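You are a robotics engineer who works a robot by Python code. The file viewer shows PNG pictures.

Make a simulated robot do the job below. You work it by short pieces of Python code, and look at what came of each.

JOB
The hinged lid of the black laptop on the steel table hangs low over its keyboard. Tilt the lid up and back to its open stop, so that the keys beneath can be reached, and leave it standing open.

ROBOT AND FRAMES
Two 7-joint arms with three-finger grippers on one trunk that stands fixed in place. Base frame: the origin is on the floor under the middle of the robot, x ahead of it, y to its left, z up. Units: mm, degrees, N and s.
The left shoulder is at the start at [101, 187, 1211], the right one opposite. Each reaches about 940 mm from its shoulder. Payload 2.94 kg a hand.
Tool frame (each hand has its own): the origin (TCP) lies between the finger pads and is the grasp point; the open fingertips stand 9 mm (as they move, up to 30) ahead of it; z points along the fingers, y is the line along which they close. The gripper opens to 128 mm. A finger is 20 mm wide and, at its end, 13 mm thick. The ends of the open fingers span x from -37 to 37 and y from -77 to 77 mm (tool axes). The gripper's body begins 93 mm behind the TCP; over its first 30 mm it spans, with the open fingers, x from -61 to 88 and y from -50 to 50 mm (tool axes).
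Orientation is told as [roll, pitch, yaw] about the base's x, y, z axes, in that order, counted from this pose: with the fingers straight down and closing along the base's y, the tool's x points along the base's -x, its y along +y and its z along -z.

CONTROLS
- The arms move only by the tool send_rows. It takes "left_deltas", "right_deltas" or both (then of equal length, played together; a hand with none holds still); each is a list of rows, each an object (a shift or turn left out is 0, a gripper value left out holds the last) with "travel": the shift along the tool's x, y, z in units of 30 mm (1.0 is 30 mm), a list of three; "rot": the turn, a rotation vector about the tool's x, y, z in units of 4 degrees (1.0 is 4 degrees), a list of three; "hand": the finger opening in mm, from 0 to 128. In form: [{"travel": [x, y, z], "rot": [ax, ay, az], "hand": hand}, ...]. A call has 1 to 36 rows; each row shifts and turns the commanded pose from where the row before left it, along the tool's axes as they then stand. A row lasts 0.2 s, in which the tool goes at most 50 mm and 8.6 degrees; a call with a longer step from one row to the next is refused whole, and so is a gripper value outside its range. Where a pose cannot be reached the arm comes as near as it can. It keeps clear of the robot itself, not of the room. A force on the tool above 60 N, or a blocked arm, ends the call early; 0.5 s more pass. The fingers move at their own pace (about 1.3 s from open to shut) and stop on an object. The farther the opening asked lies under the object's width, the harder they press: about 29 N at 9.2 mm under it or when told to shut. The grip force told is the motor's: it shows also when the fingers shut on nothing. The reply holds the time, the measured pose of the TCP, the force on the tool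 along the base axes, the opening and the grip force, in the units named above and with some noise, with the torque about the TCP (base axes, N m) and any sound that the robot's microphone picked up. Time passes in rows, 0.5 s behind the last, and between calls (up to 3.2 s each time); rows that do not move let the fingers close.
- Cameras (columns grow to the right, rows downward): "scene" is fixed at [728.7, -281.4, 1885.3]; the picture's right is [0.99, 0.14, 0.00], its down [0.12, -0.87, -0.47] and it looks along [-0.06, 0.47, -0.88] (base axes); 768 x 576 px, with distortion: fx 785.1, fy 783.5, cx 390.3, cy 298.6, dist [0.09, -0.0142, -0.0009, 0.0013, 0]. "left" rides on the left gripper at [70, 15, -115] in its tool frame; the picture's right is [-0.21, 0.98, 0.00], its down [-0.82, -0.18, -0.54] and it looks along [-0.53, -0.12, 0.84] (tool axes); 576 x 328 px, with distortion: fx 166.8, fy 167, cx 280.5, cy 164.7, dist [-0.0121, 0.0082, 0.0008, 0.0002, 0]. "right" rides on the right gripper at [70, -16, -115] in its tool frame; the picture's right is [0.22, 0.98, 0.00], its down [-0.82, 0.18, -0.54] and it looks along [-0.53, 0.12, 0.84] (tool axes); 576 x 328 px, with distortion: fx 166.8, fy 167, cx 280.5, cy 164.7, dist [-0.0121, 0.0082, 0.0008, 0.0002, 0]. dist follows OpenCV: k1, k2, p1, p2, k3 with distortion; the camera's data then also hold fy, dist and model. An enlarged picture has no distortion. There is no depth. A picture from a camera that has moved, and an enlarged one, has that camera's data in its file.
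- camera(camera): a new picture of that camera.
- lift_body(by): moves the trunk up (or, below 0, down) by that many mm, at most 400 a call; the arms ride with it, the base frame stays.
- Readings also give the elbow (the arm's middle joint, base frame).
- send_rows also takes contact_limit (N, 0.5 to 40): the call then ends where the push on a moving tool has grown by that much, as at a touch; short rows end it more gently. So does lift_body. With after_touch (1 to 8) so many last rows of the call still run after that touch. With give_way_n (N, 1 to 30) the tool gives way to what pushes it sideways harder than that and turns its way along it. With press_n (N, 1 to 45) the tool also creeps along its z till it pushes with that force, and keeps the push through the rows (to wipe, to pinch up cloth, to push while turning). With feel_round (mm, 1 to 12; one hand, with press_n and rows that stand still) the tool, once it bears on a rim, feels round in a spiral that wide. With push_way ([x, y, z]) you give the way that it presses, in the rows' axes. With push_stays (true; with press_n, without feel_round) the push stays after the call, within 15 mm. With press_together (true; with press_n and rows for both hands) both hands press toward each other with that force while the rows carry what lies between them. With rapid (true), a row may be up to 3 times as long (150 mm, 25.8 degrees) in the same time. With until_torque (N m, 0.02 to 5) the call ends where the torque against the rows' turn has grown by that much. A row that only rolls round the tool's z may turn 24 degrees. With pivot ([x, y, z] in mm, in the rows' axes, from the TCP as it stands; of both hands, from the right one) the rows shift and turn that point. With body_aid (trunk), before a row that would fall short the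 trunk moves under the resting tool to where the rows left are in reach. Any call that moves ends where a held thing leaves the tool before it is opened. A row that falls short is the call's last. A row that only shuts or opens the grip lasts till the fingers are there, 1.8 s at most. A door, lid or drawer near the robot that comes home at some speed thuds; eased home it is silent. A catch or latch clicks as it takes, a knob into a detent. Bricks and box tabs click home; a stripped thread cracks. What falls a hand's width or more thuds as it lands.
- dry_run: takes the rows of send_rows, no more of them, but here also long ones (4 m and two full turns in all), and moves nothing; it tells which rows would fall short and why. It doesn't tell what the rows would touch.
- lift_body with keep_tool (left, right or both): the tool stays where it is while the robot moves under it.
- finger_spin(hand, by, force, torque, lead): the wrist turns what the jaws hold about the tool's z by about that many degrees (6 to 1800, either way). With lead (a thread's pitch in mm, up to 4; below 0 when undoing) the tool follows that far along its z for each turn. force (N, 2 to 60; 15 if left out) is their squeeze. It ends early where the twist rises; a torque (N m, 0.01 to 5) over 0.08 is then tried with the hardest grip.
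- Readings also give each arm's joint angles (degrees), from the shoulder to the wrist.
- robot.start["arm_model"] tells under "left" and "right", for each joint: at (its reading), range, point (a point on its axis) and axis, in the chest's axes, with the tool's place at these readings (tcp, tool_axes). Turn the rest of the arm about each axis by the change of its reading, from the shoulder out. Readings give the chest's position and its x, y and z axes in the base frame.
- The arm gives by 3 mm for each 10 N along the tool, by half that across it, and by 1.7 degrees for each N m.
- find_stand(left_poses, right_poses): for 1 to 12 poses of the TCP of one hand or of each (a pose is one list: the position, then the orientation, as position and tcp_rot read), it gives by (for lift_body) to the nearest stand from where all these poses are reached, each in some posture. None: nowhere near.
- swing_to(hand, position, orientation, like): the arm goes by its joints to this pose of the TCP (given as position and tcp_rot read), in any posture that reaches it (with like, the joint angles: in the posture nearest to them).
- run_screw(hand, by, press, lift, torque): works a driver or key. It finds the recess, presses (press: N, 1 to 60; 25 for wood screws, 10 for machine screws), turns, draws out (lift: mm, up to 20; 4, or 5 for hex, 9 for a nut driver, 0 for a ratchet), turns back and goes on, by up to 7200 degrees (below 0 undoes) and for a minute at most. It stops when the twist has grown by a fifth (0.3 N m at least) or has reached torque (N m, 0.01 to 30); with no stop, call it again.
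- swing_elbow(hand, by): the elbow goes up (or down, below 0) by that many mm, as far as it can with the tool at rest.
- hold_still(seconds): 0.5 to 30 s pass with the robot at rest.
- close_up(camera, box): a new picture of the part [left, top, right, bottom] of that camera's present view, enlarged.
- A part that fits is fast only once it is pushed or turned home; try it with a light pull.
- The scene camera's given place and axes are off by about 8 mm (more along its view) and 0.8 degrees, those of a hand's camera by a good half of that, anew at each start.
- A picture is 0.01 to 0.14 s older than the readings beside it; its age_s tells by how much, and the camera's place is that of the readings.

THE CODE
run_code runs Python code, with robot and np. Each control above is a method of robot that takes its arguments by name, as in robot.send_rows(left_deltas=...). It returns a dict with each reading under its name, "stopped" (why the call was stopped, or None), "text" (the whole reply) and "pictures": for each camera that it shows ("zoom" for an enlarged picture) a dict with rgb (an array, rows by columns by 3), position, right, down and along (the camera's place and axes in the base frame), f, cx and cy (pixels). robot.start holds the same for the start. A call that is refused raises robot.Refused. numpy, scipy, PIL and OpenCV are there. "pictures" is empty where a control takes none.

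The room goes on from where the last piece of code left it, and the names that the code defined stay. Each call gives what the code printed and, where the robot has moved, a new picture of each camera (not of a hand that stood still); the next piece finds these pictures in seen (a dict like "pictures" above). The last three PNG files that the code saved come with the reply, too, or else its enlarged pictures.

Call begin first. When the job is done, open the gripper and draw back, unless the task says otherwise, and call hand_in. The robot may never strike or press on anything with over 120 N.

Request:
begin()

```text
The code runs in /workdir/runs/start0.
time_s: 0.0
left_position: [374.4, 172.6, 1317.5]
left_tcp_rot: [-0.2, 0.0, 0.0]
left_force: [0.7, 0.5, -0.2]
left_torque: [0.04, 0.01, 0.02]
left_finger_gap: 127.9
left_grip_force: 0.1
left_joint angles: [152.9, 84.5, -69.2, 112.7, 136.6, -115.2, 74.7]
left_elbow: [275.2, 452.2, 1390.2]
right_position: [467.0, -142.4, 1255.6]
right_tcp_rot: [0.0, 0.1, -0.1]
right_force: [-0.4, 0.8, -0.2]
right_torque: [-0.03, 0.01, 0.02]
right_finger_gap: 127.9
right_grip_force: 0.0
right_joint angles: [130.8, 74.0, -55.7, 107.2, -59.2, 115.2, -106.9]
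right_elbow: [354.7, -417.1, 1338.1]
trunk travel left (down, up): [-400.0, 147.0]
chest position: [56.8, -1.0, 1191.8]
chest axes: [[0.8757, -0.0002, -0.4829], [0.0002, 1.0, 0.0], [0.4829, -0.0001, 0.8757]]
at 0 s; pictures: scene, right, left
```

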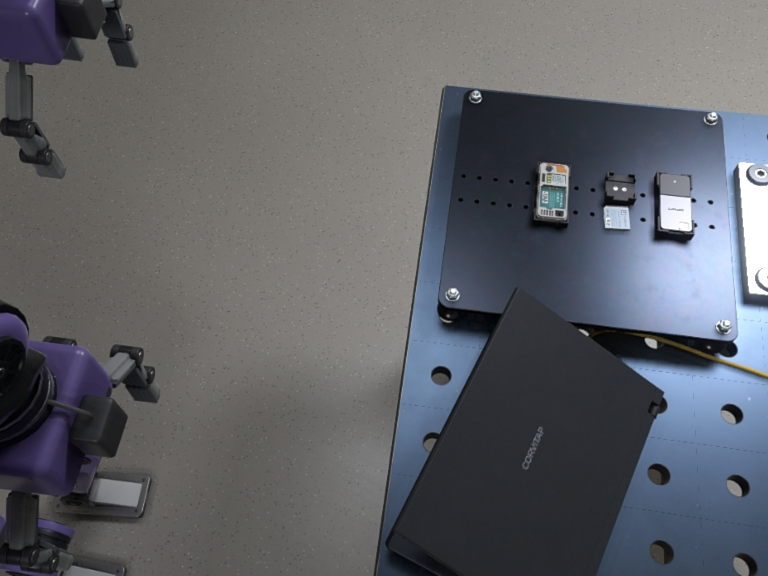

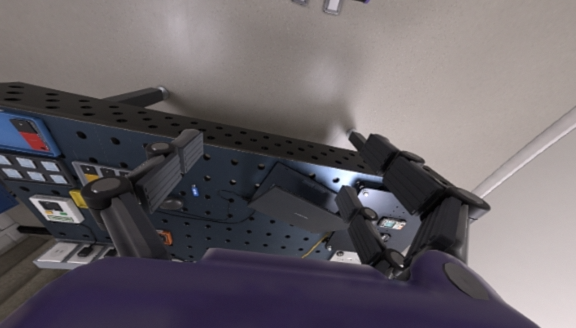

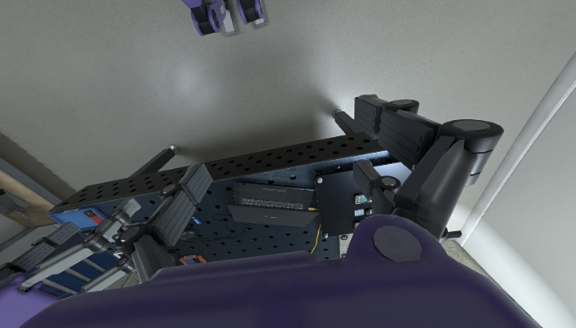

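```python
import json
s=robot.start
print(s.keys())
for k,v in s['pictures'].items():
    print(k,{a:b for a,b in v.items() if a!='rgb'})
print(s['arm_model'])
from PIL import Image
r1=robot.close_up(camera='scene',box=[360,270,700,576])
r2=robot.close_up(camera='right',box=[220,140,380,260])
r3=robot.close_up(camera='left',box=[200,150,360,260])
for r in (r1,r2,r3):
    print({a:b for a,b in r['pictures']['zoom'].items() if a!='rgb'}, r['pictures']['zoom']['rgb'].shape)
```

```text
dict_keys(['stopped', 'text', 'time_s', 'left_position', 'left_tcp_rot', 'left_force', 'left_torque', 'left_finger_gap', 'left_grip_force', 'left_joint angles', 'left_elbow', 'right_position', 'right_tcp_rot', 'right_force', 'right_torque', 'right_finger_gap', 'right_grip_force', 'right_joint angles', 'right_elbow', 'trunk travel left (down, up)', 'chest position', 'chest axes', 'pictures', 'arm_model'])
scene {'position': array([ 728.7, -281.4, 1885.3]), 'right': array([0.9907, 0.1364, 0.    ]), 'down': array([ 0.1201, -0.8722, -0.4741]), 'along': array([-0.0647,  0.4697, -0.8805]), 'f': 785.1, 'cx': 390.3, 'cy': 298.6, 'fy': 783.5, 'dist': array([ 0.09  , -0.0142, -0.0009,  0.0013,  0.    ]), 'model': 'radial', 'age_s': 0.024}
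right {'position': array([ 396.6, -159.1, 1371.4]), 'right': array([-0.2113,  0.9774,  0.001 ]), 'down': array([0.8222, 0.1771, 0.541 ]), 'along': array([ 0.5287,  0.1151, -0.841 ]), 'f': 166.8, 'cx': 280.5, 'cy': 164.7, 'fy': 167.0, 'dist': array([-0.0121,  0.0082,  0.0008,  0.0002,  0.    ]), 'model': 'radial', 'age_s': 0.025}
left {'position': array([ 305.3,  188.3, 1432.9]), 'right': array([ 0.2151,  0.9766, -0.0018]), 'down': array([ 0.8214, -0.1799,  0.5413]), 'along': array([ 0.5282, -0.1179, -0.8409]), 'f': 166.8, 'cx': 280.5, 'cy': 164.7, 'fy': 167.0, 'dist': array([-0.0121,  0.0082,  0.0008,  0.0002,  0.    ]), 'model': 'radial', 'age_s': 0.021}
{'left': {'at': [152.92, 84.48, -69.25, 112.68, 136.58, -115.17, 74.69], 'range': [[-66.0, 170.0], [-23.0, 147.0], [-147.0, 147.0], [2.0, 144.0], [-164.0, 164.0], [-115.0, 115.0], [-172.0, 172.0]], 'point': [[20.0, 125.6, 0.0], [29.8, 186.5, 38.9], [49.0, 271.7, 104.6], [96.2, 451.0, 282.1], [102.6, 372.2, 361.5], [103.4, 172.9, 473.2], [129.9, 172.8, 425.1]], 'axis': [[0.0, -0.9553, -0.2955], [-0.8904, -0.1345, 0.4349], [-0.1758, -0.7797, -0.601], [0.9814, -0.0909, -0.1691], [-0.0035, 0.8723, -0.4891], [-0.8447, -0.2643, -0.4654], [-0.4829, 0.0015, 0.8757]], 'slides': [False, False, False, False, False, False, False], 'tcp': [218.3, 172.6, 264.8], 'tool_axes': [[-0.8757, -0.0002, -0.4829], [0.0005, 1.0, -0.0014], [0.4829, -0.0015, -0.8757]]}, 'right': {'at': [130.81, 74.03, -55.66, 107.24, -59.23, 115.16, -106.85], 'range': [[-66.0, 170.0], [-23.0, 147.0], [-147.0, 147.0], [2.0, 144.0], [-164.0, 164.0], [-115.0, 115.0], [-172.0, 172.0]], 'point': [[20.0, -125.6, 0.0], [36.3, -188.1, 34.1], [81.5, -263.9, 98.4], [191.8, -419.1, 270.5], [208.3, -340.4, 348.3], [214.0, -142.5, 462.5], [240.6, -142.5, 414.4]], 'axis': [[0.0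, -0.9553, 0.2955], [0.6535, -0.2237, -0.7231], [0.414, -0.6942, 0.5889], [-0.8971, -0.2013, 0.3934], [0.0249, 0.8658, 0.4998], [-0.838, 0.2907, -0.4618], [0.4828, 0.0005, -0.8757]], 'slides': [False, False, False, False, False, False, False], 'tcp': [328.9, -142.4, 254.1], 'tool_axes': [[-0.8757, 0.0008, -0.4828], [0.0005, 1.0, 0.0009], [0.4828, 0.0005, -0.8757]]}}
{'position': array([ 728.7, -281.4, 1885.3]), 'right': array([0.9907, 0.1364, 0.    ]), 'down': array([ 0.1201, -0.8722, -0.4741]), 'along': array([-0.0647,  0.4697, -0.8805]), 'f': 1488.2, 'cx': 123.4, 'cy': 54.2, 'age_s': 0.024} (576, 768, 3)
{'position': array([ 396.6, -159.1, 1371.4]), 'right': array([-0.2113,  0.9774,  0.001 ]), 'down': array([0.8222, 0.1771, 0.541 ]), 'along': array([ 0.5287,  0.1151, -0.841 ]), 'f': 452.5, 'cx': 234.8, 'cy': 67.3, 'age_s': 0.025} (326, 576, 3)
{'position': array([ 305.3,  188.3, 1432.9]), 'right': array([ 0.2151,  0.9766, -0.0018]), 'down': array([ 0.8214, -0.1799,  0.5413]), 'along': array([ 0.5282, -0.1179, -0.8409]), 'f': 493.8, 'cx': 289.5, 'cy': 43.7, 'age_s': 0.021} (326, 576, 3)
at 0 s; pictures: 002_zoom.png, 003_zoom.png, 004_zoom.png
```

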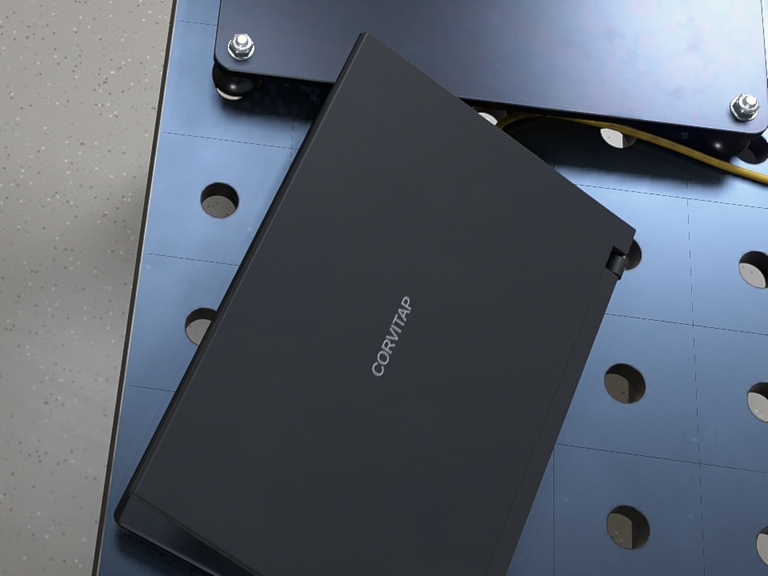

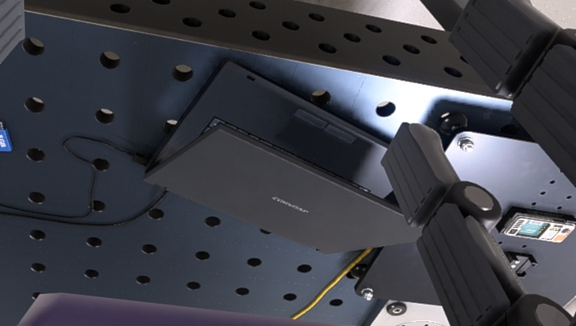

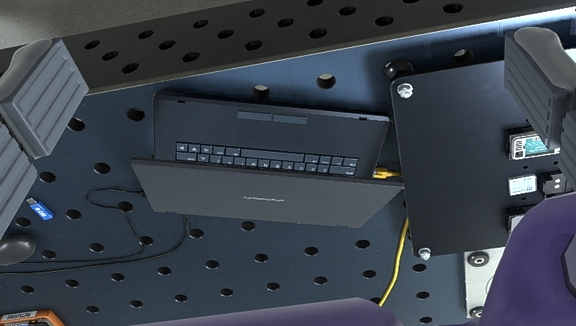

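```python
import cv2
def ray(p,uv):
    if 'dist' in p and p.get('dist') is not None:
        K=np.array([[p['f'],0,p['cx']],[0,p.get('fy',p['f']),p['cy']],[0,0,1]])
        x,y=cv2.undistortPoints(np.array([[uv]],float),K,np.array(p['dist'],float))[0,0]
    else:
        x=(uv[0]-p['cx'])/p['f'];y=(uv[1]-p['cy'])/p['f']
    d=np.array(p['along'])+x*np.array(p['right'])+y*np.array(p['down'])
    return np.array(p['position'],float),d/np.linalg.norm(d)
def tri(*obs):
    A=np.zeros((3,3));b=np.zeros(3);rs=[ray(p,uv) for p,uv in obs]
    for o,d in rs:
        M=np.eye(3)-np.outer(d,d);A+=M;b+=M@o
    X=np.linalg.solve(A,b)
    return X.round(1),[round(float(np.linalg.norm(np.cross(X-o,d))),1) for o,d in rs]
def proj(p,X):
    v=np.array(X,float)-p['position']
    c=np.array([v@p['right'],v@p['down'],v@p['along']])
    if p.get('dist') is not None:
        K=np.array([[p['f'],0,p['cx']],[0,p.get('fy',p['f']),p['cy']],[0,0,1]])
        return cv2.projectPoints(c[None],np.zeros(3),np.zeros(3),K,np.array(p['dist'],float))[0][0,0]
    return np.array([p['cx']+p['f']*c[0]/c[2],p['cy']+p['f']*c[1]/c[2]])
def onz(p,uv,z):
    o,d=ray(p,uv);return (o+d*(z-o[2])/d[2]).round(1)
S,R,L=[r['pictures']['zoom'] for r in (r1,r2,r3)]
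print('lid FR',tri((S,(132,493)),(R,(219,123)),(L,(132,159))))
print('lid FL',tri((S,(364,33)),(L,(404,187))))
print('lid BL',tri((S,(636,231)),(R,(325,253)),(L,(358,228))))
print('lid BR',tri((R,(144,179)),(L,(154,211))))
print('base FR',tri((S,(115,520)),(R,(228,61)),(L,(155,93))))
print('logo',tri((S,(393,336)),(R,(290,205)),(L,(264,198))))
print('bolt',tri((S,(240,45)),(R,(466,143)),(L,(405,90))))
print('hole',tri((S,(220,200)),(R,(386,108)),(L,(326,80))))
print('hole2',tri((S,(204,327)),(R,(320,97)),(L,(261,93))))
```

```text
lid FR (array([ 707.6, -102.1,  993.8]), [7.0, 6.8, 1.2])
lid FL (array([ 822.5,  225.9, 1001.4]), [2.5, 2.5])
lid BL (array([1037.1,  146.7,  892.4]), [8.9, 8.5, 0.5])
lid BR (array([ 929.4, -184.8,  884.3]), [0.0, 0.0])
base FR (array([696.7, -95.9, 879. ]), [6.1, 6.6, 2.3])
logo (array([861.4,  27. , 952.8]), [7.6, 7.8, 2.0])
bolt (array([744.5, 251.9, 904.2]), [8.9, 8.0, 1.1])
hole (array([742.3, 146.6, 855.8]), [8.0, 7.2, 1.6])
hole2 (array([741.7,  47.2, 859.1]), [7.6, 8.3, 0.9])
at 0 s; pictures: none, as the robot has not moved
```

```python
from scipy.spatial.transform import Rotation as Rot
R0=np.diag([-1.,1,-1])
def Rm(rpy): return Rot.from_euler('xyz',rpy,degrees=True).as_matrix()@R0
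def rpy(Rr): return Rot.from_matrix(Rr@R0).as_euler('xyz',degrees=True)
def Rzy(z,y):
    z=np.array(z,float);z/=np.linalg.norm(z);y=np.array(y,float);y=y-z*(y@z);y/=np.linalg.norm(y)
    return np.column_stack([np.cross(y,z),y,z])
yaw=np.radians(-18.8)
b=np.array([np.cos(yaw),np.sin(yaw),0]);a=np.array([-np.sin(yaw),np.cos(yaw),0]);up=np.array([0,0,1.])
H=np.array([983,-19,885.])
def lidp(th,r,s=0,n=0):
    t=np.radians(th);u=-b*np.cos(t)+up*np.sin(t);nn=b*np.sin(t)+up*np.cos(t)
    return H+r*u+s*a+n*nn
def pose(P,Rr): return [float(x) for x in P]+[float(x) for x in rpy(Rr)]
for hand in('left','right'):
  for th in (25,90,120,135,150,180):
    for pit in (0,30):
        z=b*np.cos(np.radians(pit))-up*np.sin(np.radians(pit))
        ps=[pose(lidp(th,240,0,-10),Rzy(z,a))]
        r=robot.find_stand(**{hand+'_poses':ps})
        print(hand,th,pit,np.round(ps[0]),r['text'][:200])
```

```text
code3:20: UserWarning: Gimbal lock detected. Setting third angle to zero since it is not possible to uniquely determine all angles.
  ps=[pose(lidp(th,240,0,-10),Rzy(z,a))]
left 25 0 [773.  52. 977. -19. -90.   0.] by: 0.0
left 25 30 [773.  52. 977.  -0. -60. -19.] by: 0.0
left 90 0 [ 974.  -16. 1125.  -19.  -90.    0.] by: -200.0
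left 90 30 [ 974.  -16. 1125.   -0.  -60.  -19.] by: None
left 120 0 [1088.  -55. 1098.  -19.  -90.    0.] by: None
left 120 30 [1088.  -55. 1098.   -0.  -60.  -19.] by: None
left 135 0 [1137.  -71. 1062.  -19.  -90.    0.] by: None
left 135 30 [1137.  -71. 1062.   -0.  -60.  -19.] by: None
left 150 0 [1175.  -84. 1014.  -19.  -90.    0.] by: None
left 150 30 [1175.  -84. 1014.   -0.  -60.  -19.] by: None
left 180 0 [1210.  -96.  895.  -19.  -90.    0.] by: None
left 180 30 [1210.  -96.  895.   -0.  -60.  -19.] by: None
right 25 0 [773.  52. 977. -19. -90.   0.] by: -100.0
right 25 30 [773.  52. 977.  -0. -60. -19.] by: -100.0
right 90 0 [ 974.  -16. 1125.  -19.  -90.    0.] by: -200.0
right 90 30 [ 974.  -16. 1125.   -0.  -60.  -19.] by: None
right 120 0 [1088.  -55. 1098.  -19.  -90.    0.] by: None
right 120 30 [1088.  -55. 1098.   -0.  -60.  -19.] by: None
right 135 0 [1137.  -71. 1062.  -19.  -90.    0.] by: None
right 135 30 [1137.  -71. 1062.   -0.  -60.  -19.] by: None
right 150 0 [1175.  -84. 1014.  -19.  -90.    0.] by: None
right 150 30 [1175.  -84. 1014.   -0.  -60.  -19.] by: None
right 180 0 [1210.  -96.  895.  -19.  -90.    0.] by: None
right 180 30 [1210.  -96.  895.   -0.  -60.  -19.] by: None
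at 0 s; pictures: scene
```

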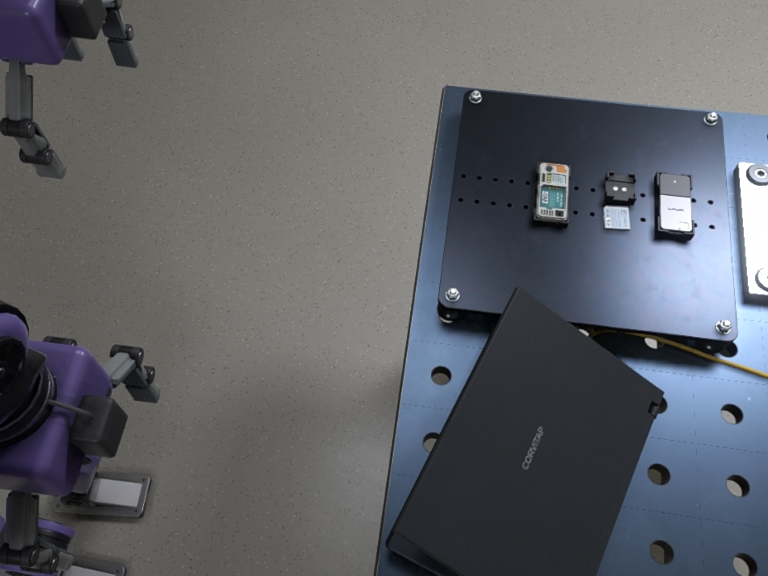

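```python
import warnings;warnings.filterwarnings('ignore')
def zdir(yw,pit):
    yw=np.radians(yw);pit=np.radians(pit)
    return np.array([np.cos(yw)*np.cos(pit),np.sin(yw)*np.cos(pit),-np.sin(pit)])
Y=np.array([0,1.,0])
for th in (90,110,120,135,150):
    for r_ in (240,180,120,80):
        out=[]
        for pit in (0,15,30):
            ps=[pose(lidp(th,r_,-160,-25),Rzy(zdir(0,pit),Y))]
            r=robot.find_stand(right_poses=ps)
            out.append(r['by'])
        print(th,r_,np.round(ps[0][:3]),out)
```

```text
90 240 [ 908. -162. 1125.] [-100.0, -100.0, 0.0]
90 180 [ 908. -162. 1065.] [-100.0, -100.0, -100.0]
90 120 [ 908. -162. 1005.] [-100.0, -100.0, -200.0]
90 80 [ 908. -162.  965.] [-100.0, -100.0, -200.0]
110 240 [ 987. -189. 1119.] [-200.0, -100.0, None]
110 180 [ 967. -183. 1063.] [-300.0, -200.0, -100.0]
110 120 [ 948. -176. 1006.] [-200.0, -300.0, -200.0]
110 80 [ 935. -172.  969.] [-200.0, -200.0, -200.0]
120 240 [1025. -202. 1105.] [-200.0, None, None]
120 180 [ 996. -192. 1053.] [-300.0, -200.0, -200.0]
120 120 [ 968. -183. 1001.] [-300.0, -300.0, -200.0]
120 80 [ 949. -176.  967.] [-200.0, -300.0, -200.0]
135 240 [1075. -219. 1072.] [None, None, None]
135 180 [1035. -206. 1030.] [-300.0, -300.0, None]
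135 120 [ 995. -192.  988.] [-300.0, -300.0, -200.0]
135 80 [ 968. -183.  959.] [-300.0, -300.0, -300.0]
150 240 [1116. -233. 1027.] [None, None, None]
150 180 [1067. -217.  997.] [-300.0, None, None]
150 120 [1018. -200.  967.] [-300.0, -300.0, -300.0]
150 80 [ 985. -189.  947.] [-400.0, -300.0, -300.0]
at 0 s; pictures: scene
```

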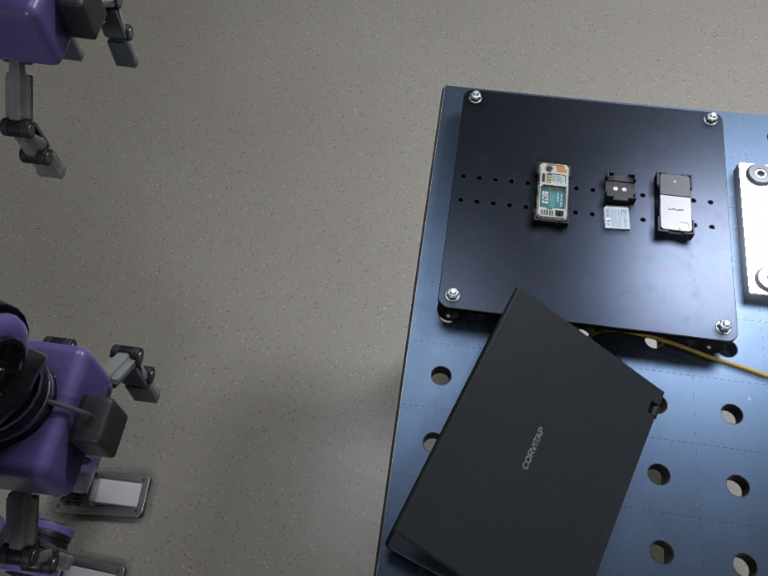

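```python
last=robot.lift_body(by=-150)
print(last['text'])
def cur(hand,r=None):
    r=r or last
    return np.array(r[hand+'_position'],float),Rm(r[hand+'_tcp_rot'])
def rows_to(P0,Ra,P1,Rb,step=30,astep=6,n=None,hand=None):
    rv=Rot.from_matrix(Ra.T@Rb).as_rotvec()
    if n is None: n=max(1,int(np.ceil(max(np.linalg.norm(P1-P0)/step,np.degrees(np.linalg.norm(rv))/astep))))
    rows=[];Rc=Ra.copy()
    for i in range(n):
        d=Rc.T@(P1-P0)/n
        row={'travel':[float(x) for x in d/30],'rot':[float(x) for x in np.degrees(rv)/n/4]}
        if hand is not None: row['hand']=hand
        rows.append(row);Rc=Rc@Rot.from_rotvec(rv/n).as_matrix()
    return rows
for hand,P,yw in (('right',[560,-170,1120],0),('left',[560,260,1120],-20)):
    P0,Ra=cur(hand)
    for nm,y in (('below',Y),('top',-Y),('sideA',up),('sideB',-up)):
        rows=rows_to(P0,Ra,np.array(P,float),Rzy(zdir(yw,15),y))
        r=robot.dry_run(**{hand+'_deltas':rows})
        print(hand,nm,len(rows),r['text'])
```

```text
time_s: 2.4
left_position: [374.8, 172.3, 1168.1]
left_tcp_rot: [-0.1, -0.3, 0.0]
left_force: [0.6, 0.8, -0.5]
left_torque: [0.0, 0.02, 0.04]
left_finger_gap: 127.9
left_grip_force: 0.0
left_joint angles: [164.5, 86.8, -70.2, 117.0, 139.6, -115.2, 79.2]
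left_elbow: [299.5, 457.9, 1244.3]
right_position: [467.7, -142.4, 1106.2]
right_tcp_rot: [0.1, -0.3, 0.0]
right_force: [-0.2, -0.3, 0.2]
right_torque: [0.03, 0.02, -0.02]
right_finger_gap: 127.9
right_grip_force: 0.1
right_joint angles: [139.6, 77.3, -55.2, 112.5, -56.7, 114.9, -102.4]
right_elbow: [376.1, -427.7, 1183.5]
trunk travel left (down, up): [-250.0, 297.0]
chest position: [82.9, 0.1, 1049.6]
chest axes: [[0.7986, 0.0, -0.6019], [0.0, 1.0, 0.0], [0.6019, 0.0, 0.7986]]
right below 13 right hand would fall short: row 11, 12, 13 (row 11: joint 4 at its end (1 is at the shoulder); short by 6.0 mm and 5.0 degrees; the last pose is in reach with the trunk moved by -50.0 mm; with body_aid the robot looks for a place from which the rows are in reach)
right top 30 right hand would fall short: row 24, 25, 26, 27, 28, 29 (row 24: joint 2, 4 at its end (1 is at the shoulder); short by 2.0 mm and 5.0 degrees; the last pose is in reach with the trunk moved by -50.0 mm; with body_aid the robot looks for a place from which the rows are in reach)
right sideA 19 right hand would fall short: row 16, 17, 18, 19 (row 16: joint 4 at its end (1 is at the shoulder); short by 4.0 mm and 5.0 degrees; the last pose is in reach with the trunk moved by -50.0 mm; with body_aid the robot looks for a place from which the rows are in reach)
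right sideB 19 right hand would fall short: row 16, 17, 18, 19 (row 16: joint 4, 6 at its end (1 is at the shoulder); short by 2.0 mm and 3.0 degrees; the last pose is in reach with the trunk moved by -50.0 mm; with body_aid the robot looks for a place from which the rows are in reach)
left below 13 every row is in reach
left top 29 every row is in reach
left sideA 21 every row is in reach
left sideB 17 every row is in reach
at 2 s; pictures: scene, right, left
```

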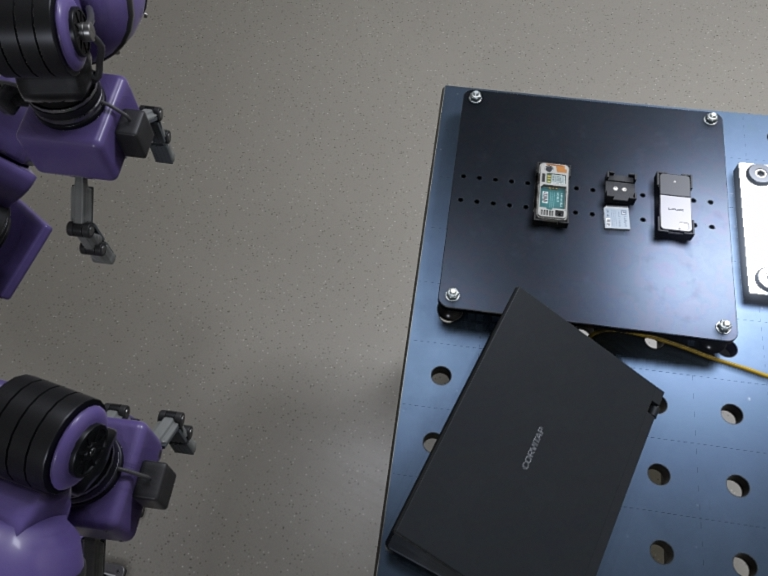

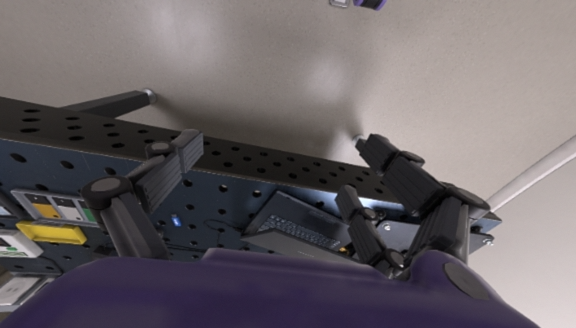

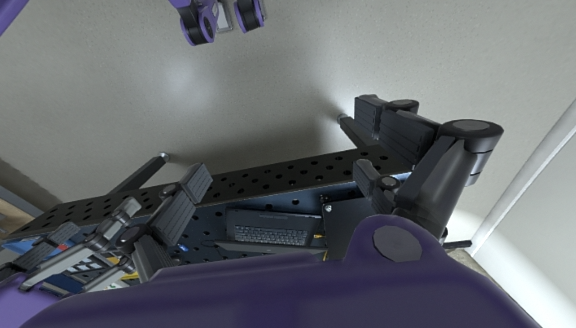

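```python
def brief(r,hand):
    print(hand,'t',r['time_s'],'stop',r['stopped'],'P',r[hand+'_position'],'rot',r[hand+'_tcp_rot'],'F',r[hand+'_force'],'T',r[hand+'_torque'],'gap',r[hand+'_finger_gap'],'J',r[hand+'_joint angles'],'elb',r[hand+'_elbow'])
def go(hand,P,Rb=None,dry=True,step=30,astep=6,n=None,grip=None,**kw):
    global last
    P0,Ra=cur(hand)
    if Rb is None: Rb=Ra
    rows=rows_to(P0,Ra,np.array(P,float),Rb,step,astep,n,grip)
    if dry:
        t=robot.dry_run(**{hand+'_deltas':rows})['text']
        if 'every row is in reach' not in t:
            print('DRY:',t);return None
    last=robot.send_rows(**{hand+'_deltas':rows},**kw)
    brief(last,hand)
    return last
go('right',[640,-220,1120],Rzy(zdir(5,20),-Y))
go('left',[620,270,1120],Rzy(zdir(-25,20),-Y))
```

```text
right t 8.8 stop None P [639.5, -220.4, 1118.9] rot [-5.2, 69.9, 179.2] F [0.2, 0.2, -0.7] T [0.01, -0.04, 0.01] gap 127.9 J [120.0, 104.0, -57.1, 135.5, -127.3, 63.8, 73.5] elb [242.6, -523.5, 1147.2]
left t 15.2 stop None P [619.9, 270.4, 1118.0] rot [23.4, 67.7, -179.9] F [0.5, -0.1, 0.6] T [0.0, 0.0, -0.06] gap 127.9 J [69.2, 138.8, -31.2, 125.5, 142.9, -4.8, 173.6] elb [105.9, 472.8, 1273.3]
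at 15 s; pictures: scene, right, left
```

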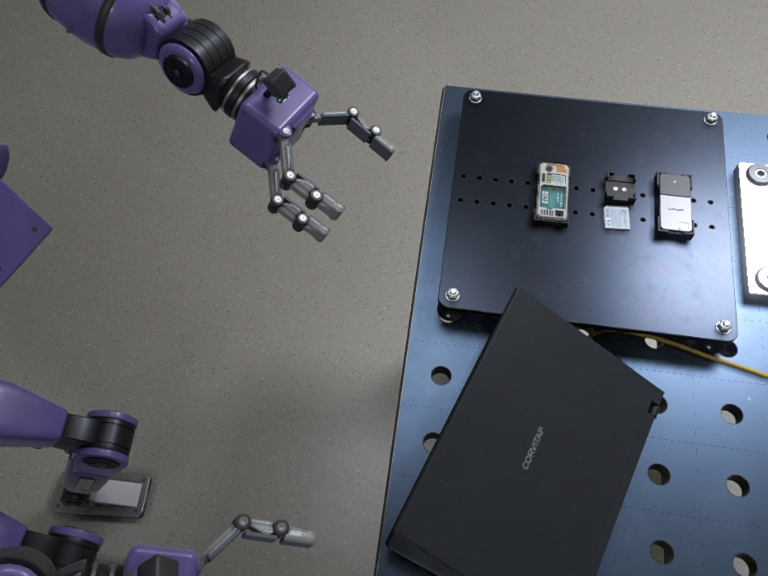

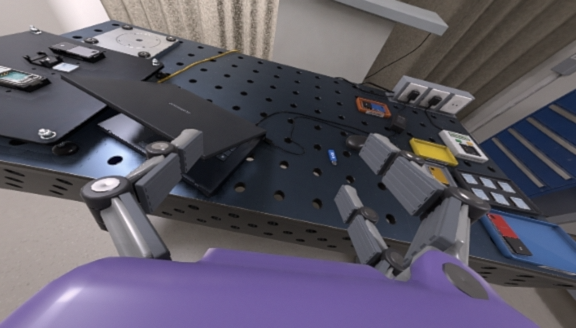

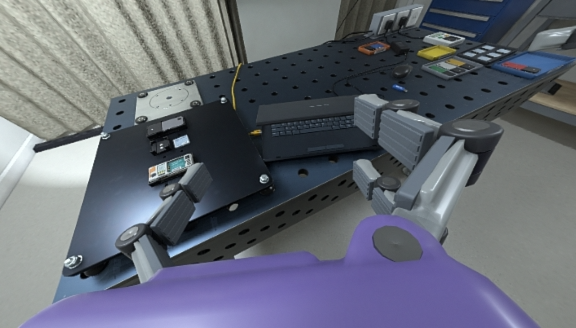

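```python
last=robot.send_rows(right_deltas=[{'hand':0}],left_deltas=[{'hand':0}])
go('right',[640,-260,1080],Rzy(zdir(25,15),-Y))
brief(last,'left')
r2=robot.close_up(camera='right',box=[100,30,380,190])
r3=robot.close_up(camera='left',box=[230,70,410,180])
R2,L2=r2['pictures']['zoom'],r3['pictures']['zoom']
```

```text
right t 22.6 stop None P [639.2, -260.3, 1081.4] rot [-23.1, 73.7, -179.0] F [0.3, -0.7, 0.2] T [0.0, 0.0, 0.05] gap 0.0 J [108.8, 120.5, -66.0, 129.4, -120.8, 15.4, 58.3] elb [150.4, -539.5, 1163.3]
left t 22.6 stop None P [620.0, 269.9, 1117.7] rot [23.4, 67.7, -179.9] F [0.4, 0.4, 0.1] T [0.0, -0.03, 0.03] gap 0.0 J [69.3, 138.7, -31.2, 125.5, 143.0, -4.9, 173.6] elb [104.6, 472.7, 1270.2]
at 24 s; pictures: scene, right, left, 109_zoom.png, 110_zoom.png
```

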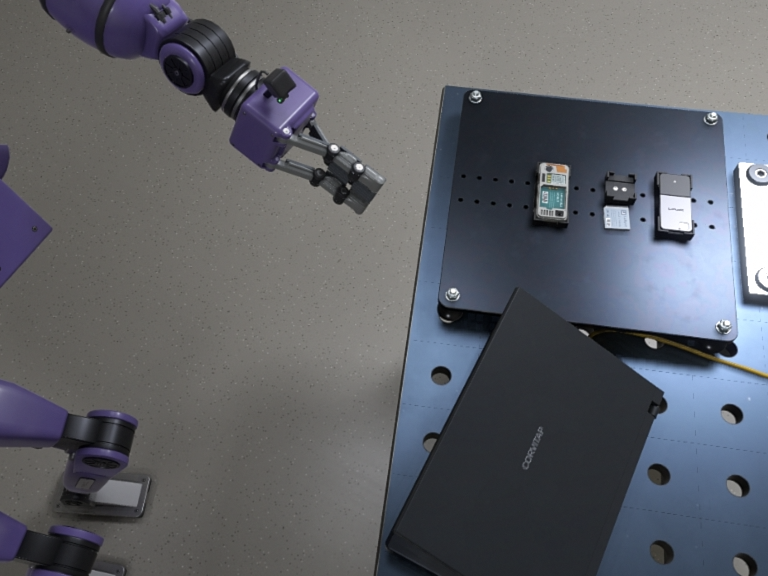

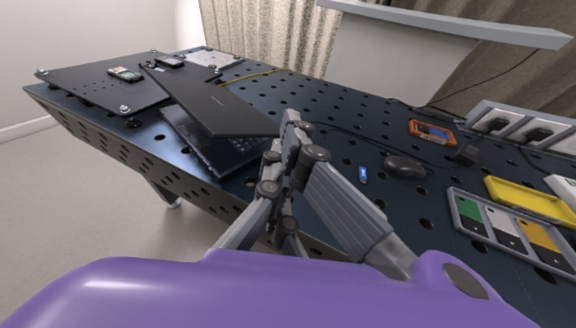

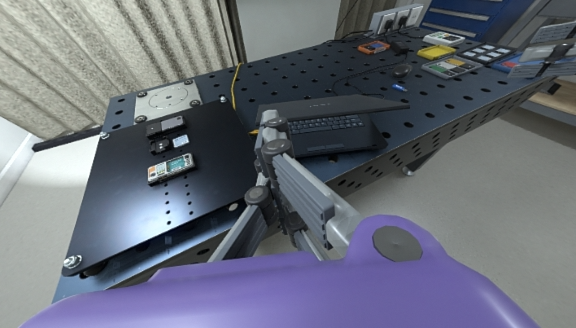

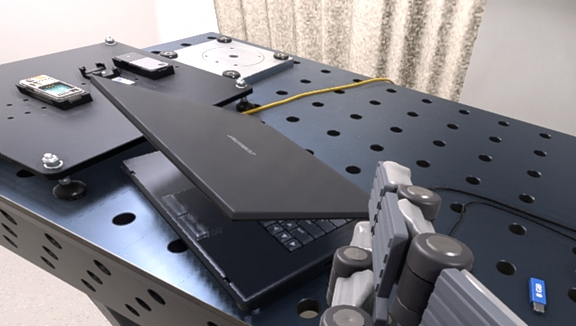

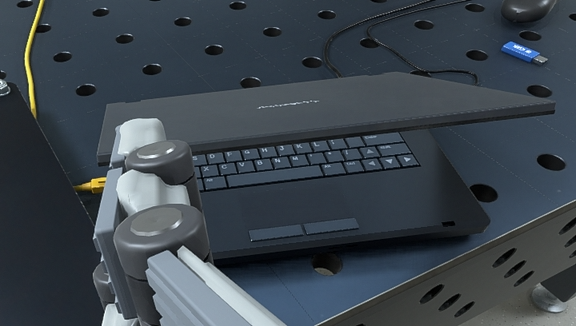

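```python
print('lid FR top',tri((R2,(233,213)),(L2,(555,102))), tri((R2,(233,213)),(L2,(555,102)),(R,(219,123)),(L,(132,159))))
print('lid FR bot',tri((R2,(233,220)),(L2,(555,113))))
print('lid FL top',tri((R2,(90,74)),(L2,(97,153))),tri((R2,(90,74)),(L2,(97,153)),(S,(366,33))))
print('base FR top',tri((R2,(246,300)),(L2,(490,222))))
print('logo',tri((R2,(241,146)),(L2,(288,103))))
print('lid BL',tri((R2,(228,110)),(L2,(106,104))))
print('hole',tri((R2,(178,245)),(L2,(326,263))))
print('usb',tri((R2,(538,293)),(L2,(519,50))))
go('right',[760,-380,1020],Rzy(zdir(40,10),-Y))
r2=robot.close_up(camera='right',box=[120,30,380,180])
R3=r2['pictures']['zoom']
```

```text
lid FR top (array([720. , -98.2, 990.8]), [0.1, 0.1]) (array([ 716.5, -104.3,  988.5]), [6.2, 5.6, 5.2, 4.9])
lid FR bot (array([716.7, -98.8, 984.3]), [1.4, 1.4])
lid FL top (array([833.7, 232.6, 996.5]), [0.6, 0.6]) (array([829.4, 231.4, 997.9]), [3.6, 2.2, 4.1])
base FR top (array([710.6, -93.4, 873. ]), [2.3, 2.3])
logo (array([871.8,  33. , 947.6]), [0.5, 0.5])
lid BL (array([996.2, 173.2, 919.9]), [3.4, 3.4])
hole (array([751.5,  56. , 851.6]), [0.7, 0.7])
usb (array([ 930.7, -396.2,  850.6]), [0.9, 0.9])
right t 28.8 stop None P [763.0, -378.3, 1016.9] rot [-39.9, 76.7, 179.9] F [0.2, 1.1, -0.4] T [0.0, -0.01, 0.0] gap 0.0 J [133.6, 102.3, -111.6, 82.6, 19.8, 36.2, -92.7] elb [255.1, -520.2, 1133.5]
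at 30 s; pictures: scene, right, 114_zoom.png
```

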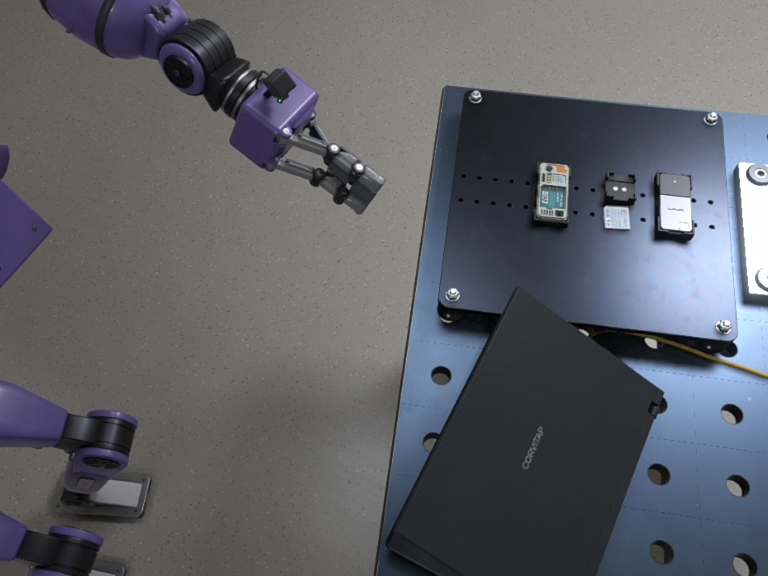

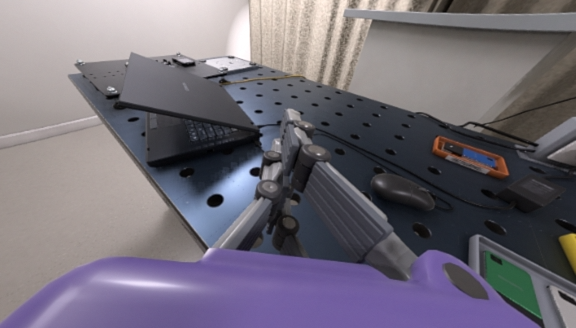

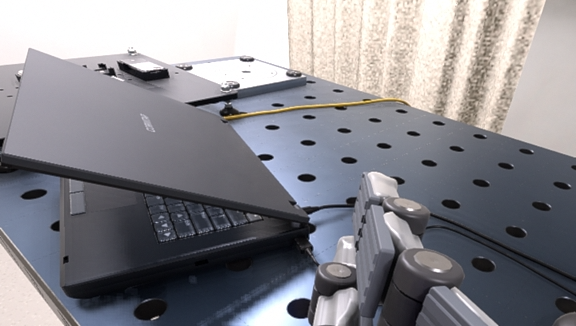

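```python
print('lid FR top',tri((R2,(233,213)),(L2,(555,102)),(R3,(2,153))))
print('lid FL top',tri((R2,(90,74)),(L2,(97,153)),(R3,(29,48))))
print('lid BR top',tri((L2,(397,71)),(R3,(308,217))),tri((L2,(397,71)),(R3,(308,217)),(R,(144,179)),(L,(154,211))))
print('lid BL top',tri((L2,(106,104)),(R3,(216,115))),tri((S,(636,231)),(R3,(216,115))))
print('base FR top',tri((R2,(246,300)),(L2,(490,222)),(R3,(61,285))))
rz=robot.close_up(camera='right',box=[225,110,285,150])
R4=rz['pictures']['zoom']
```

```text
lid FR top (array([717.8, -97.8, 991.9]), [2.0, 1.8, 3.1])
lid FL top (array([832.2, 232.5, 996.4]), [1.8, 0.5, 2.1])
lid BR top (array([ 931.4, -173. ,  887.1]), [1.2, 1.2]) (array([ 928.9, -179.9,  887.1]), [7.0, 4.3, 5.1, 3.9])
lid BL top (array([1035.6,  162.2,  895.8]), [1.8, 1.8]) (array([1033.6,  155.8,  896.3]), [2.4, 2.4])
base FR top (array([707.1, -93. , 874.8]), [5.0, 2.0, 5.3])
at 32 s; pictures: 116_zoom.png
```

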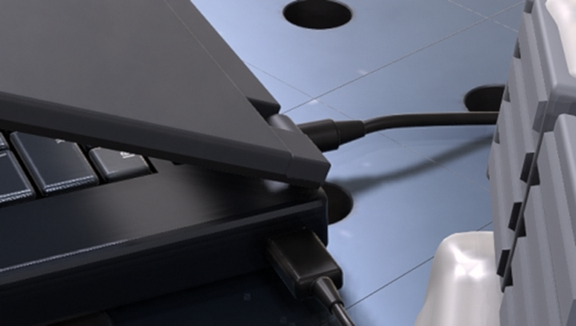

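```python
yaw=np.radians(-19.0)
b=np.array([np.cos(yaw),np.sin(yaw),0]);a=np.array([-np.sin(yaw),np.cos(yaw),0])
H=np.array([923,-170,886.])
go('right',[650,-300,1020],Rzy(zdir(10,10),-up))
last=robot.lift_body(by=-130,keep_tool='both');print(last['text'])
```

```text
right t 38.6 stop None P [650.1, -301.3, 1020.2] rot [-80.3, -0.1, 99.5] F [0.4, -0.5, -0.4] T [-0.02, 0.05, 0.06] gap 0.0 J [47.8, 129.8, -27.2, 133.4, 163.2, 36.0, -132.5] elb [181.6, -494.1, 1239.4]
time_s: 40.9
left_position: [620.5, 269.7, 1118.4]
left_tcp_rot: [23.2, 67.8, 180.1]
left_force: [0.5, -0.1, -0.5]
left_torque: [-0.01, -0.01, -0.03]
left_finger_gap: 0.0
left_grip_force: 0.0
left_joint angles: [80.1, 144.6, -27.8, 120.5, 151.0, -17.2, 172.6]
left_elbow: [95.3, 459.3, 1199.9]
right_position: [649.9, -298.5, 1021.4]
right_tcp_rot: [-80.4, -0.1, 99.6]
right_force: [0.0, 0.1, 0.7]
right_torque: [0.01, 0.02, 0.03]
right_finger_gap: 0.0
right_grip_force: 0.0
right_joint angles: [62.9, 145.9, -32.1, 134.5, 163.3, 26.7, -119.8]
right_elbow: [143.3, -441.1, 1224.5]
right hand out of reach, approached as far as the arm can: row 1
trunk travel left (down, up): [-173.0, 374.0]
chest position: [103.6, -0.3, 969.2]
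chest axes: [[0.7527, 0.0, -0.6584], [0.0, 1.0, 0.0], [0.6584, 0.0, 0.7527]]
at 41 s; pictures: scene, right
```

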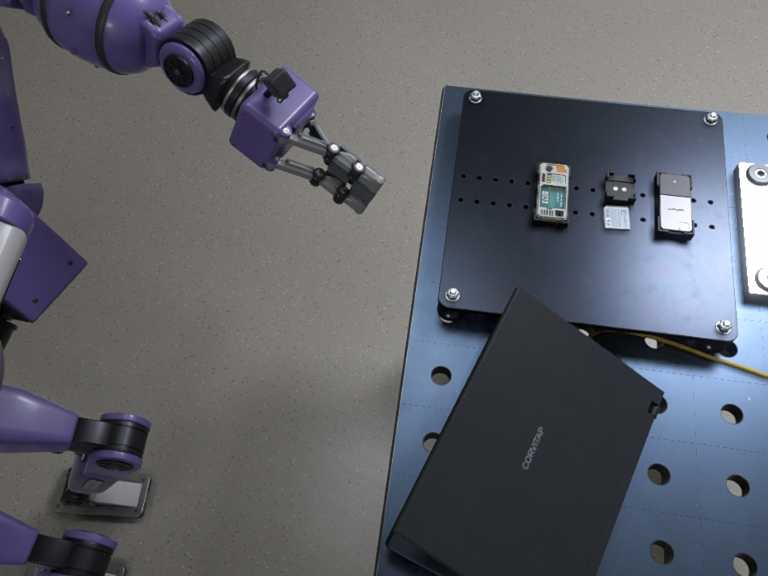

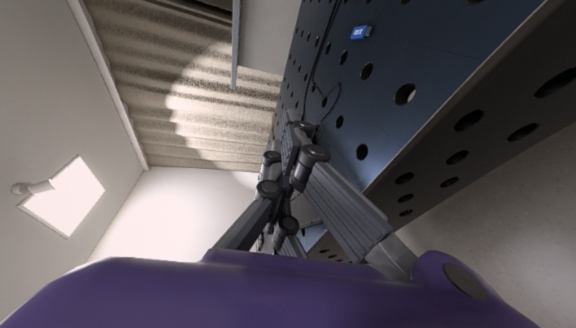

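```python
Rp=Rzy(zdir(5,5),-up)
go('right',[660,-102,955],Rp,step=20)
go('left',[640,300,1010],Rzy(zdir(-40,5),-Y),grip=128,step=20)
brief(last,'right')
```

```text
DRY: right hand would fall short: row 2, 3, 4, 5, 6, 7, 8, 9, 10, 11 (row 2: joint 2, 5 at its end (1 is at the shoulder); short by 20.0 mm and 1.0 degrees; another posture of the arm reaches the last pose; with body_aid the robot looks for a place from which the rows are in reach)
left t 45.9 stop None P [640.7, 299.1, 1008.6] rot [43.8, 83.3, -176.5] F [-0.9, -0.4, -0.1] T [0.0, 0.0, 0.05] gap 127.6 J [155.2, 127.7, -110.4, 119.1, 165.2, -19.8, 115.3] elb [137.5, 552.2, 1010.7]
right t 45.9 stop None P [649.3, -300.0, 1019.9] rot [-80.3, 0.0, 99.6] F [-0.6, -0.1, 0.3] T [-0.02, -0.04, 0.0] gap 0.0 J [62.8, 145.8, -32.1, 134.5, 163.3, 26.7, -119.8] elb [143.0, -439.5, 1224.7]
at 46 s; pictures: scene, left
```

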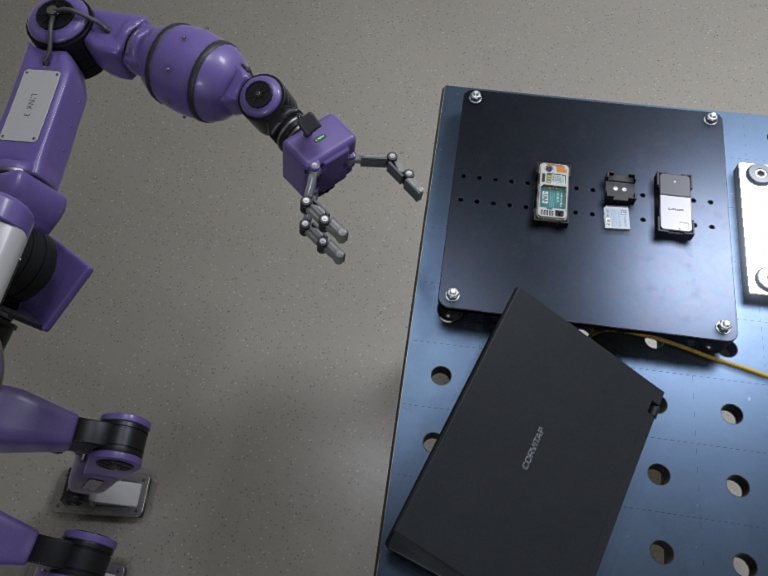

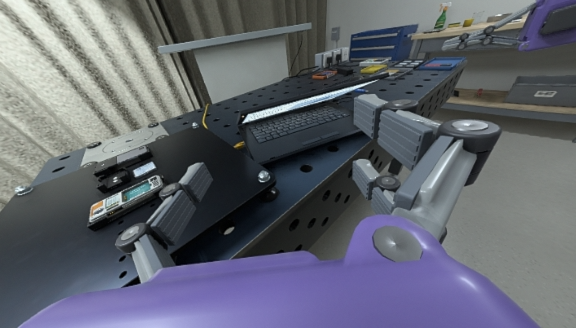

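```python
from scipy.optimize import least_squares
AM=robot.start['arm_model']
def fk(hand,q,r=None,full=False):
    r=r or last;m=AM[hand]
    C=np.array(r['chest axes']).T;c0=np.array(r['chest position'])
    Rr=np.eye(3);t=np.zeros(3);pts=[]
    for i in range(7):
        p=np.array(m['point'][i]);ax=np.array(m['axis'][i]);pts.append(C@(Rr@p+t)+c0)
        Q=Rot.from_rotvec(ax/np.linalg.norm(ax)*np.radians(q[i]-m['at'][i])).as_matrix()
        t=Rr@(p-Q@p)+t;Rr=Rr@Q
    P=C@(Rr@np.array(m['tcp'])+t)+c0;Ro=C@Rr@np.array(m['tool_axes']).T
    return (P,Ro,pts) if full else (P,Ro)
P,Ro=fk('right',last['right_joint angles']);print(P,rpy(Ro),last['right_position'],last['right_tcp_rot'])
def ik(hand,P,Rb,q0,w=0.02):
    rg=np.array(AM[hand]['range']);mid=rg.mean(1);hw=(rg[:,1]-rg[:,0])/2
    def f(q):
        p,Ro=fk(hand,q)
        return np.r_[p-P,np.degrees(Rot.from_matrix(Rb.T@Ro).as_rotvec())*3,w*30*((q-mid)/hw)**3]
    s=least_squares(f,np.clip(q0,rg[:,0]+1,rg[:,1]-1),bounds=(rg[:,0],rg[:,1]))
    return s.x,np.linalg.norm(s.fun[:6])
rng=np.random.default_rng(0);rg=np.array(AM['right']['range'])
sols=[]
for k in range(25):
    q,e=ik('right',np.array([650,-300,1020.]),Rzy(zdir(10,10),-up),rng.uniform(rg[:,0],rg[:,1]))
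    if e<1 and not any(np.abs(q-s).max()<8 for s in sols):
        sols.append(q);print(q.round(),fk('right',q,full=True)[2][3].round())
        for th,r_ in ((25,260),(25,222),(50,222),(75,222),(100,222),(120,170),(135,150)):
            q,e=ik('right',lidp(th,r_,8,-4)-20*Rp[:,2]-13*up,Rp,q)
            print('    ',th,q.round(),round(e,1),fk('right',q,full=True)[2][3].round())
```

```text
[ 648.29058483 -300.05476537 1018.24352581] [-8.02579882e+01 -4.93091185e-02  9.96339726e+01] [649.3, -300.0, 1019.9] [-80.3, 0.0, 99.6]
[  50.   71.   31.  133. -130.   67.  124.] [ 254. -520.  828.]
     25 [ 111.   75.  -55.  138. -164.   86.  172.] 8.2 [ 416. -443.  968.]
     25 [ 110.   76.  -56.  133. -164.   79.  172.] 12.7 [ 409. -450.  968.]
     50 [  97.   60.  -25.  121. -164.   78.  144.] 0.0 [ 437. -403.  878.]
     75 [ 104.   59.  -25.  103. -159.   67.  136.] 0.0 [ 456. -385.  907.]
     100 [ 111.   57.  -30.   82. -154.   52.  129.] 0.0 [ 472. -364.  934.]
     120 [ 105.   50.  -23.   73. -159.   43.  122.] 0.0 [ 477. -338.  886.]
     135 [ 102.   45.  -18.   67. -161.   38.  116.] 0.0 [ 479. -316.  859.]
[  2.  95.  58. 131.  44. -42. -29.] [ 172. -559.  989.]
     25 [-24. 139.  71. 131.  15. -76.  18.] 0.0 [ 368. -420. 1104.]
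     25 [-27. 140.  70. 126.  11. -71.  20.] 0.0 [ 372. -420. 1095.]
     50 [-21. 138.  72. 114.  22. -58.  10.] 0.0 [ 359. -423. 1114.]
     75 [-22. 142.  75.  95.  29. -45.  -0.] 0.0 [ 374. -404. 1115.]
     100 [-37. 147.  90.  73.  33. -31. -17.] 12.7 [ 407. -385. 1073.]
     120 [-44. 147.  90.  69.  21. -21.  -6.] 37.8 [ 413. -391. 1041.]
     135 [-48. 147.  90.  68.  13. -18.   1.] 53.8 [ 414. -394. 1026.]
[  88.  131.  -45.  135. -162.   26. -167.] [ 138. -512. 1134.]
     25 [ 170.   73. -126.  138. -164.   78. -151.] 5.6 [ 386. -395. 1168.]
     25 [ 170.   71. -129.  133. -164.   73. -150.] 12.4 [ 390. -388. 1170.]
     50 [ 153.   81. -101.  122. -161.   63. -172.] 0.0 [ 384. -437. 1108.]
     75 [ 165.   76. -115.  104. -156.   47. -172.] 0.0 [ 385. -411. 1149.]
     100 [ 162.   68. -119.   82. -154.   31. -172.] 0.0 [ 417. -373. 1148.]
     120 [ 147.   66. -109.   74. -164.   28. -169.] 0.0 [ 450. -367. 1088.]
     135 [ 140.   64. -103.   67. -164.   25. -172.] 5.5 [ 465. -359. 1057.]
[106. 126. -59. 136.  28. -29.  -2.] [ 143. -531. 1095.]
     25 [ 79.  23.  -6. 137.  -6. -90. -69.] 0.0 [ 398. -237.  694.]
     25 [ 77.  31.  -8. 132.  -2. -83. -61.] 0.0 [ 396. -289.  706.]
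     50 [107.  72. -42. 122.  19. -73. -21.] 0.0 [ 422. -436.  950.]
     75 [109.  66. -36. 104.  24. -64. -35.] 0.0 [ 444. -409.  947.]
     100 [109.  54. -25.  82.  24. -54. -55.] 0.0 [ 476. -352.  919.]
     120 [104.  50. -23.  73.  21. -43. -58.] 0.0 [ 477. -336.  884.]
     135 [103.  48. -23.  67.  20. -37. -58.] 0.0 [ 477. -329.  872.]
[ 138.  124.  -86.  136. -144.   34.  164.] [ 151. -545. 1048.]
     25 [ 111.   75.  -55.  138. -164.   86.  172.] 8.2 [ 416. -443.  968.]
     25 [ 110.   76.  -56.  133. -164.   79.  172.] 12.7 [ 409. -450.  968.]
     50 [  97.   60.  -25.  121. -164.   78.  144.] 0.0 [ 437. -403.  878.]
     75 [ 104.   59.  -25.  103. -159.   67.  136.] 0.0 [ 456. -385.  907.]
     100 [ 111.   57.  -30.   82. -154.   52.  129.] 0.0 [ 472. -364.  934.]
     120 [ 105.   50.  -23.   73. -159.   43.  122.] 0.0 [ 477. -338.  886.]
     135 [ 102.   45.  -18.   67. -161.   38.  116.] 0.0 [ 479. -316.  859.]
[ 165.    1.  110.  136.  -36. -103.  160.] [ 428.  -14. 1145.]
     25 [170. -23. 138. 137.  -4. -90. 159.] 49.4 [ 339.  106. 1091.]
     25 [170. -23. 140. 132.  -3. -80. 158.] 32.5 [ 339.  107. 1090.]
     50 [170. -23. 125. 121. -17. -67. 172.] 17.4 [ 339.  104. 1098.]
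     75 [170. -14. 124. 105. -21. -54. 172.] 8.5 [ 371.   66. 1127.]
     100 [168.   1. 130.  82. -28. -43. 172.] 0.0 [ 422.  -12. 1152.]
     120 [157.   4. 128.  73. -20. -42. 169.] 0.0 [ 463.  -36. 1097.]
     135 [152.   6. 129.  68. -16. -40. 166.] 0.0 [ 480.  -53. 1067.]
[159.  -1. 105. 136. 148. 107. -14.] [ 442.   -8. 1110.]
     25 [170. -23. 131. 136. 164.  89. -15.] 52.7 [ 339.  105. 1095.]
     25 [170. -23. 132. 131. 164.  80. -14.] 39.0 [ 339.  105. 1094.]
     50 [170. -23. 124. 121. 162.  67.  -6.] 17.1 [ 339.  104. 1098.]
     75 [121. -13.  54. 104. 164.  72.  49.] 0.0 [441.  19. 883.]
     100 [134.  -6.  74.  83. 162.  58.  37.] 0.0 [469.  -5. 963.]
     120 [143.  -2. 102.  74. 164.  47.  12.] 0.0 [ 473.  -16. 1013.]
     135 [152.   7. 129.  68. 164.  40. -15.] 0.0 [ 480.  -54. 1070.]
at 46 s; pictures: none, as the robot has not moved
```

```python
r=go('right',[650,-420,1090],Rzy(zdir(-5,10),-up))
if r is not None:
    Rt=Rzy(zdir(-5,10),-up);Pt=np.array([650,-400,1090.])
    q,e=ik('right',Pt,Rt,np.array([110,100,-60,130,20,-40,-10.]));print(q.round(),e)
    last=robot.swing_to(hand='right',position=[float(x) for x in Pt],orientation=[float(x) for x in rpy(Rt)],like=[float(x) for x in q]);brief(last,'right')
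```

```text
DRY: right hand would fall short: row 1, 2, 3, 4, 5 (row 1: joint 2, 5 at its end (1 is at the shoulder); short by 8.0 mm and 1.0 degrees; another posture of the arm reaches the last pose; with body_aid the robot looks for a place from which the rows are in reach)
at 49 s; pictures: scene
```

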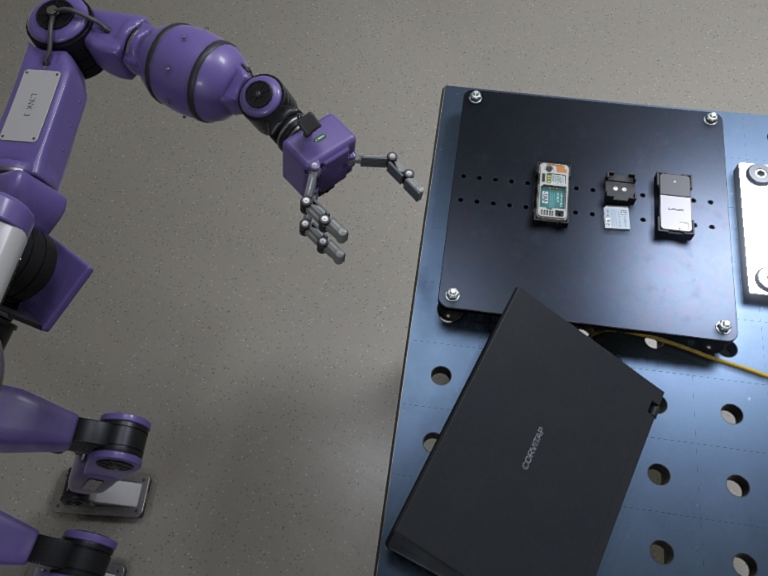

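```python
q0=np.array(last['right_joint angles'])
Rt=Rzy(zdir(5,5),-up);Pt=np.array([660,-340,1060.])
q,e=ik('right',Pt,Rt,np.array([106,126,-59,136,28,-29,-2.]));print(q.round(),e)
for t in np.linspace(0,1,11):
    P,Ro,pts=fk('right',q0+(q-q0)*t,full=True);print(P.round(),Ro[:,2].round(2),pts[3].round())
```

```text
[111. 127. -61. 132.  26. -30.  -1.] 0.0018182833114926895
[ 648. -300. 1018.] [ 0.97  0.17 -0.17] [ 140. -441. 1222.]
[ 639. -278. 1023.] [ 0.94  0.29 -0.17] [ 130. -454. 1210.]
[ 628. -262. 1021.] [ 0.9   0.38 -0.19] [ 123. -466. 1197.]
[ 618. -254. 1014.] [ 0.87  0.44 -0.23] [ 117. -477. 1183.]
[ 612. -253. 1005.] [ 0.84  0.46 -0.28] [ 114. -488. 1169.]
[ 611. -260.  996.] [ 0.84  0.44 -0.32] [ 112. -498. 1155.]
[ 615. -272.  991.] [ 0.85  0.4  -0.34] [ 113. -506. 1141.]
[ 624. -289.  993.] [ 0.88  0.33 -0.34] [ 116. -514. 1127.]
[ 636. -307. 1005.] [ 0.92  0.25 -0.3 ] [ 120. -521. 1114.]
[ 649. -325. 1027.] [ 0.96  0.16 -0.21] [ 126. -527. 1102.]
[ 660. -340. 1060.] [ 0.99  0.09 -0.09] [ 133. -532. 1091.]
at 49 s; pictures: none, as the robot has not moved
```

```python
last=robot.swing_to(hand='right',position=[float(x) for x in Pt],orientation=[float(x) for x in rpy(Rt)],like=[float(x) for x in q]);brief(last,'right')
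r=go('right',[660,-102,955],Rp,step=20)
```

```text
right t 54.5 stop None P [660.4, -340.9, 1059.8] rot [-84.9, 0.0, 95.1] F [-0.1, 0.1, 0.2] T [0.02, -0.01, 0.01] gap 0.0 J [108.6, 128.0, -59.5, 132.3, 25.3, -29.4, 0.6] elb [130.5, -527.6, 1096.2]
right t 58.7 stop None P [660.3, -100.7, 954.2] rot [-85.1, 0.0, 94.6] F [-0.6, -0.6, -0.5] T [-0.02, -0.03, 0.01] gap 0.0 J [91.2, 68.9, -40.1, 142.8, 4.4, -88.5, -15.6] elb [402.4, -443.5, 886.2]
at 59 s; pictures: scene, right
```

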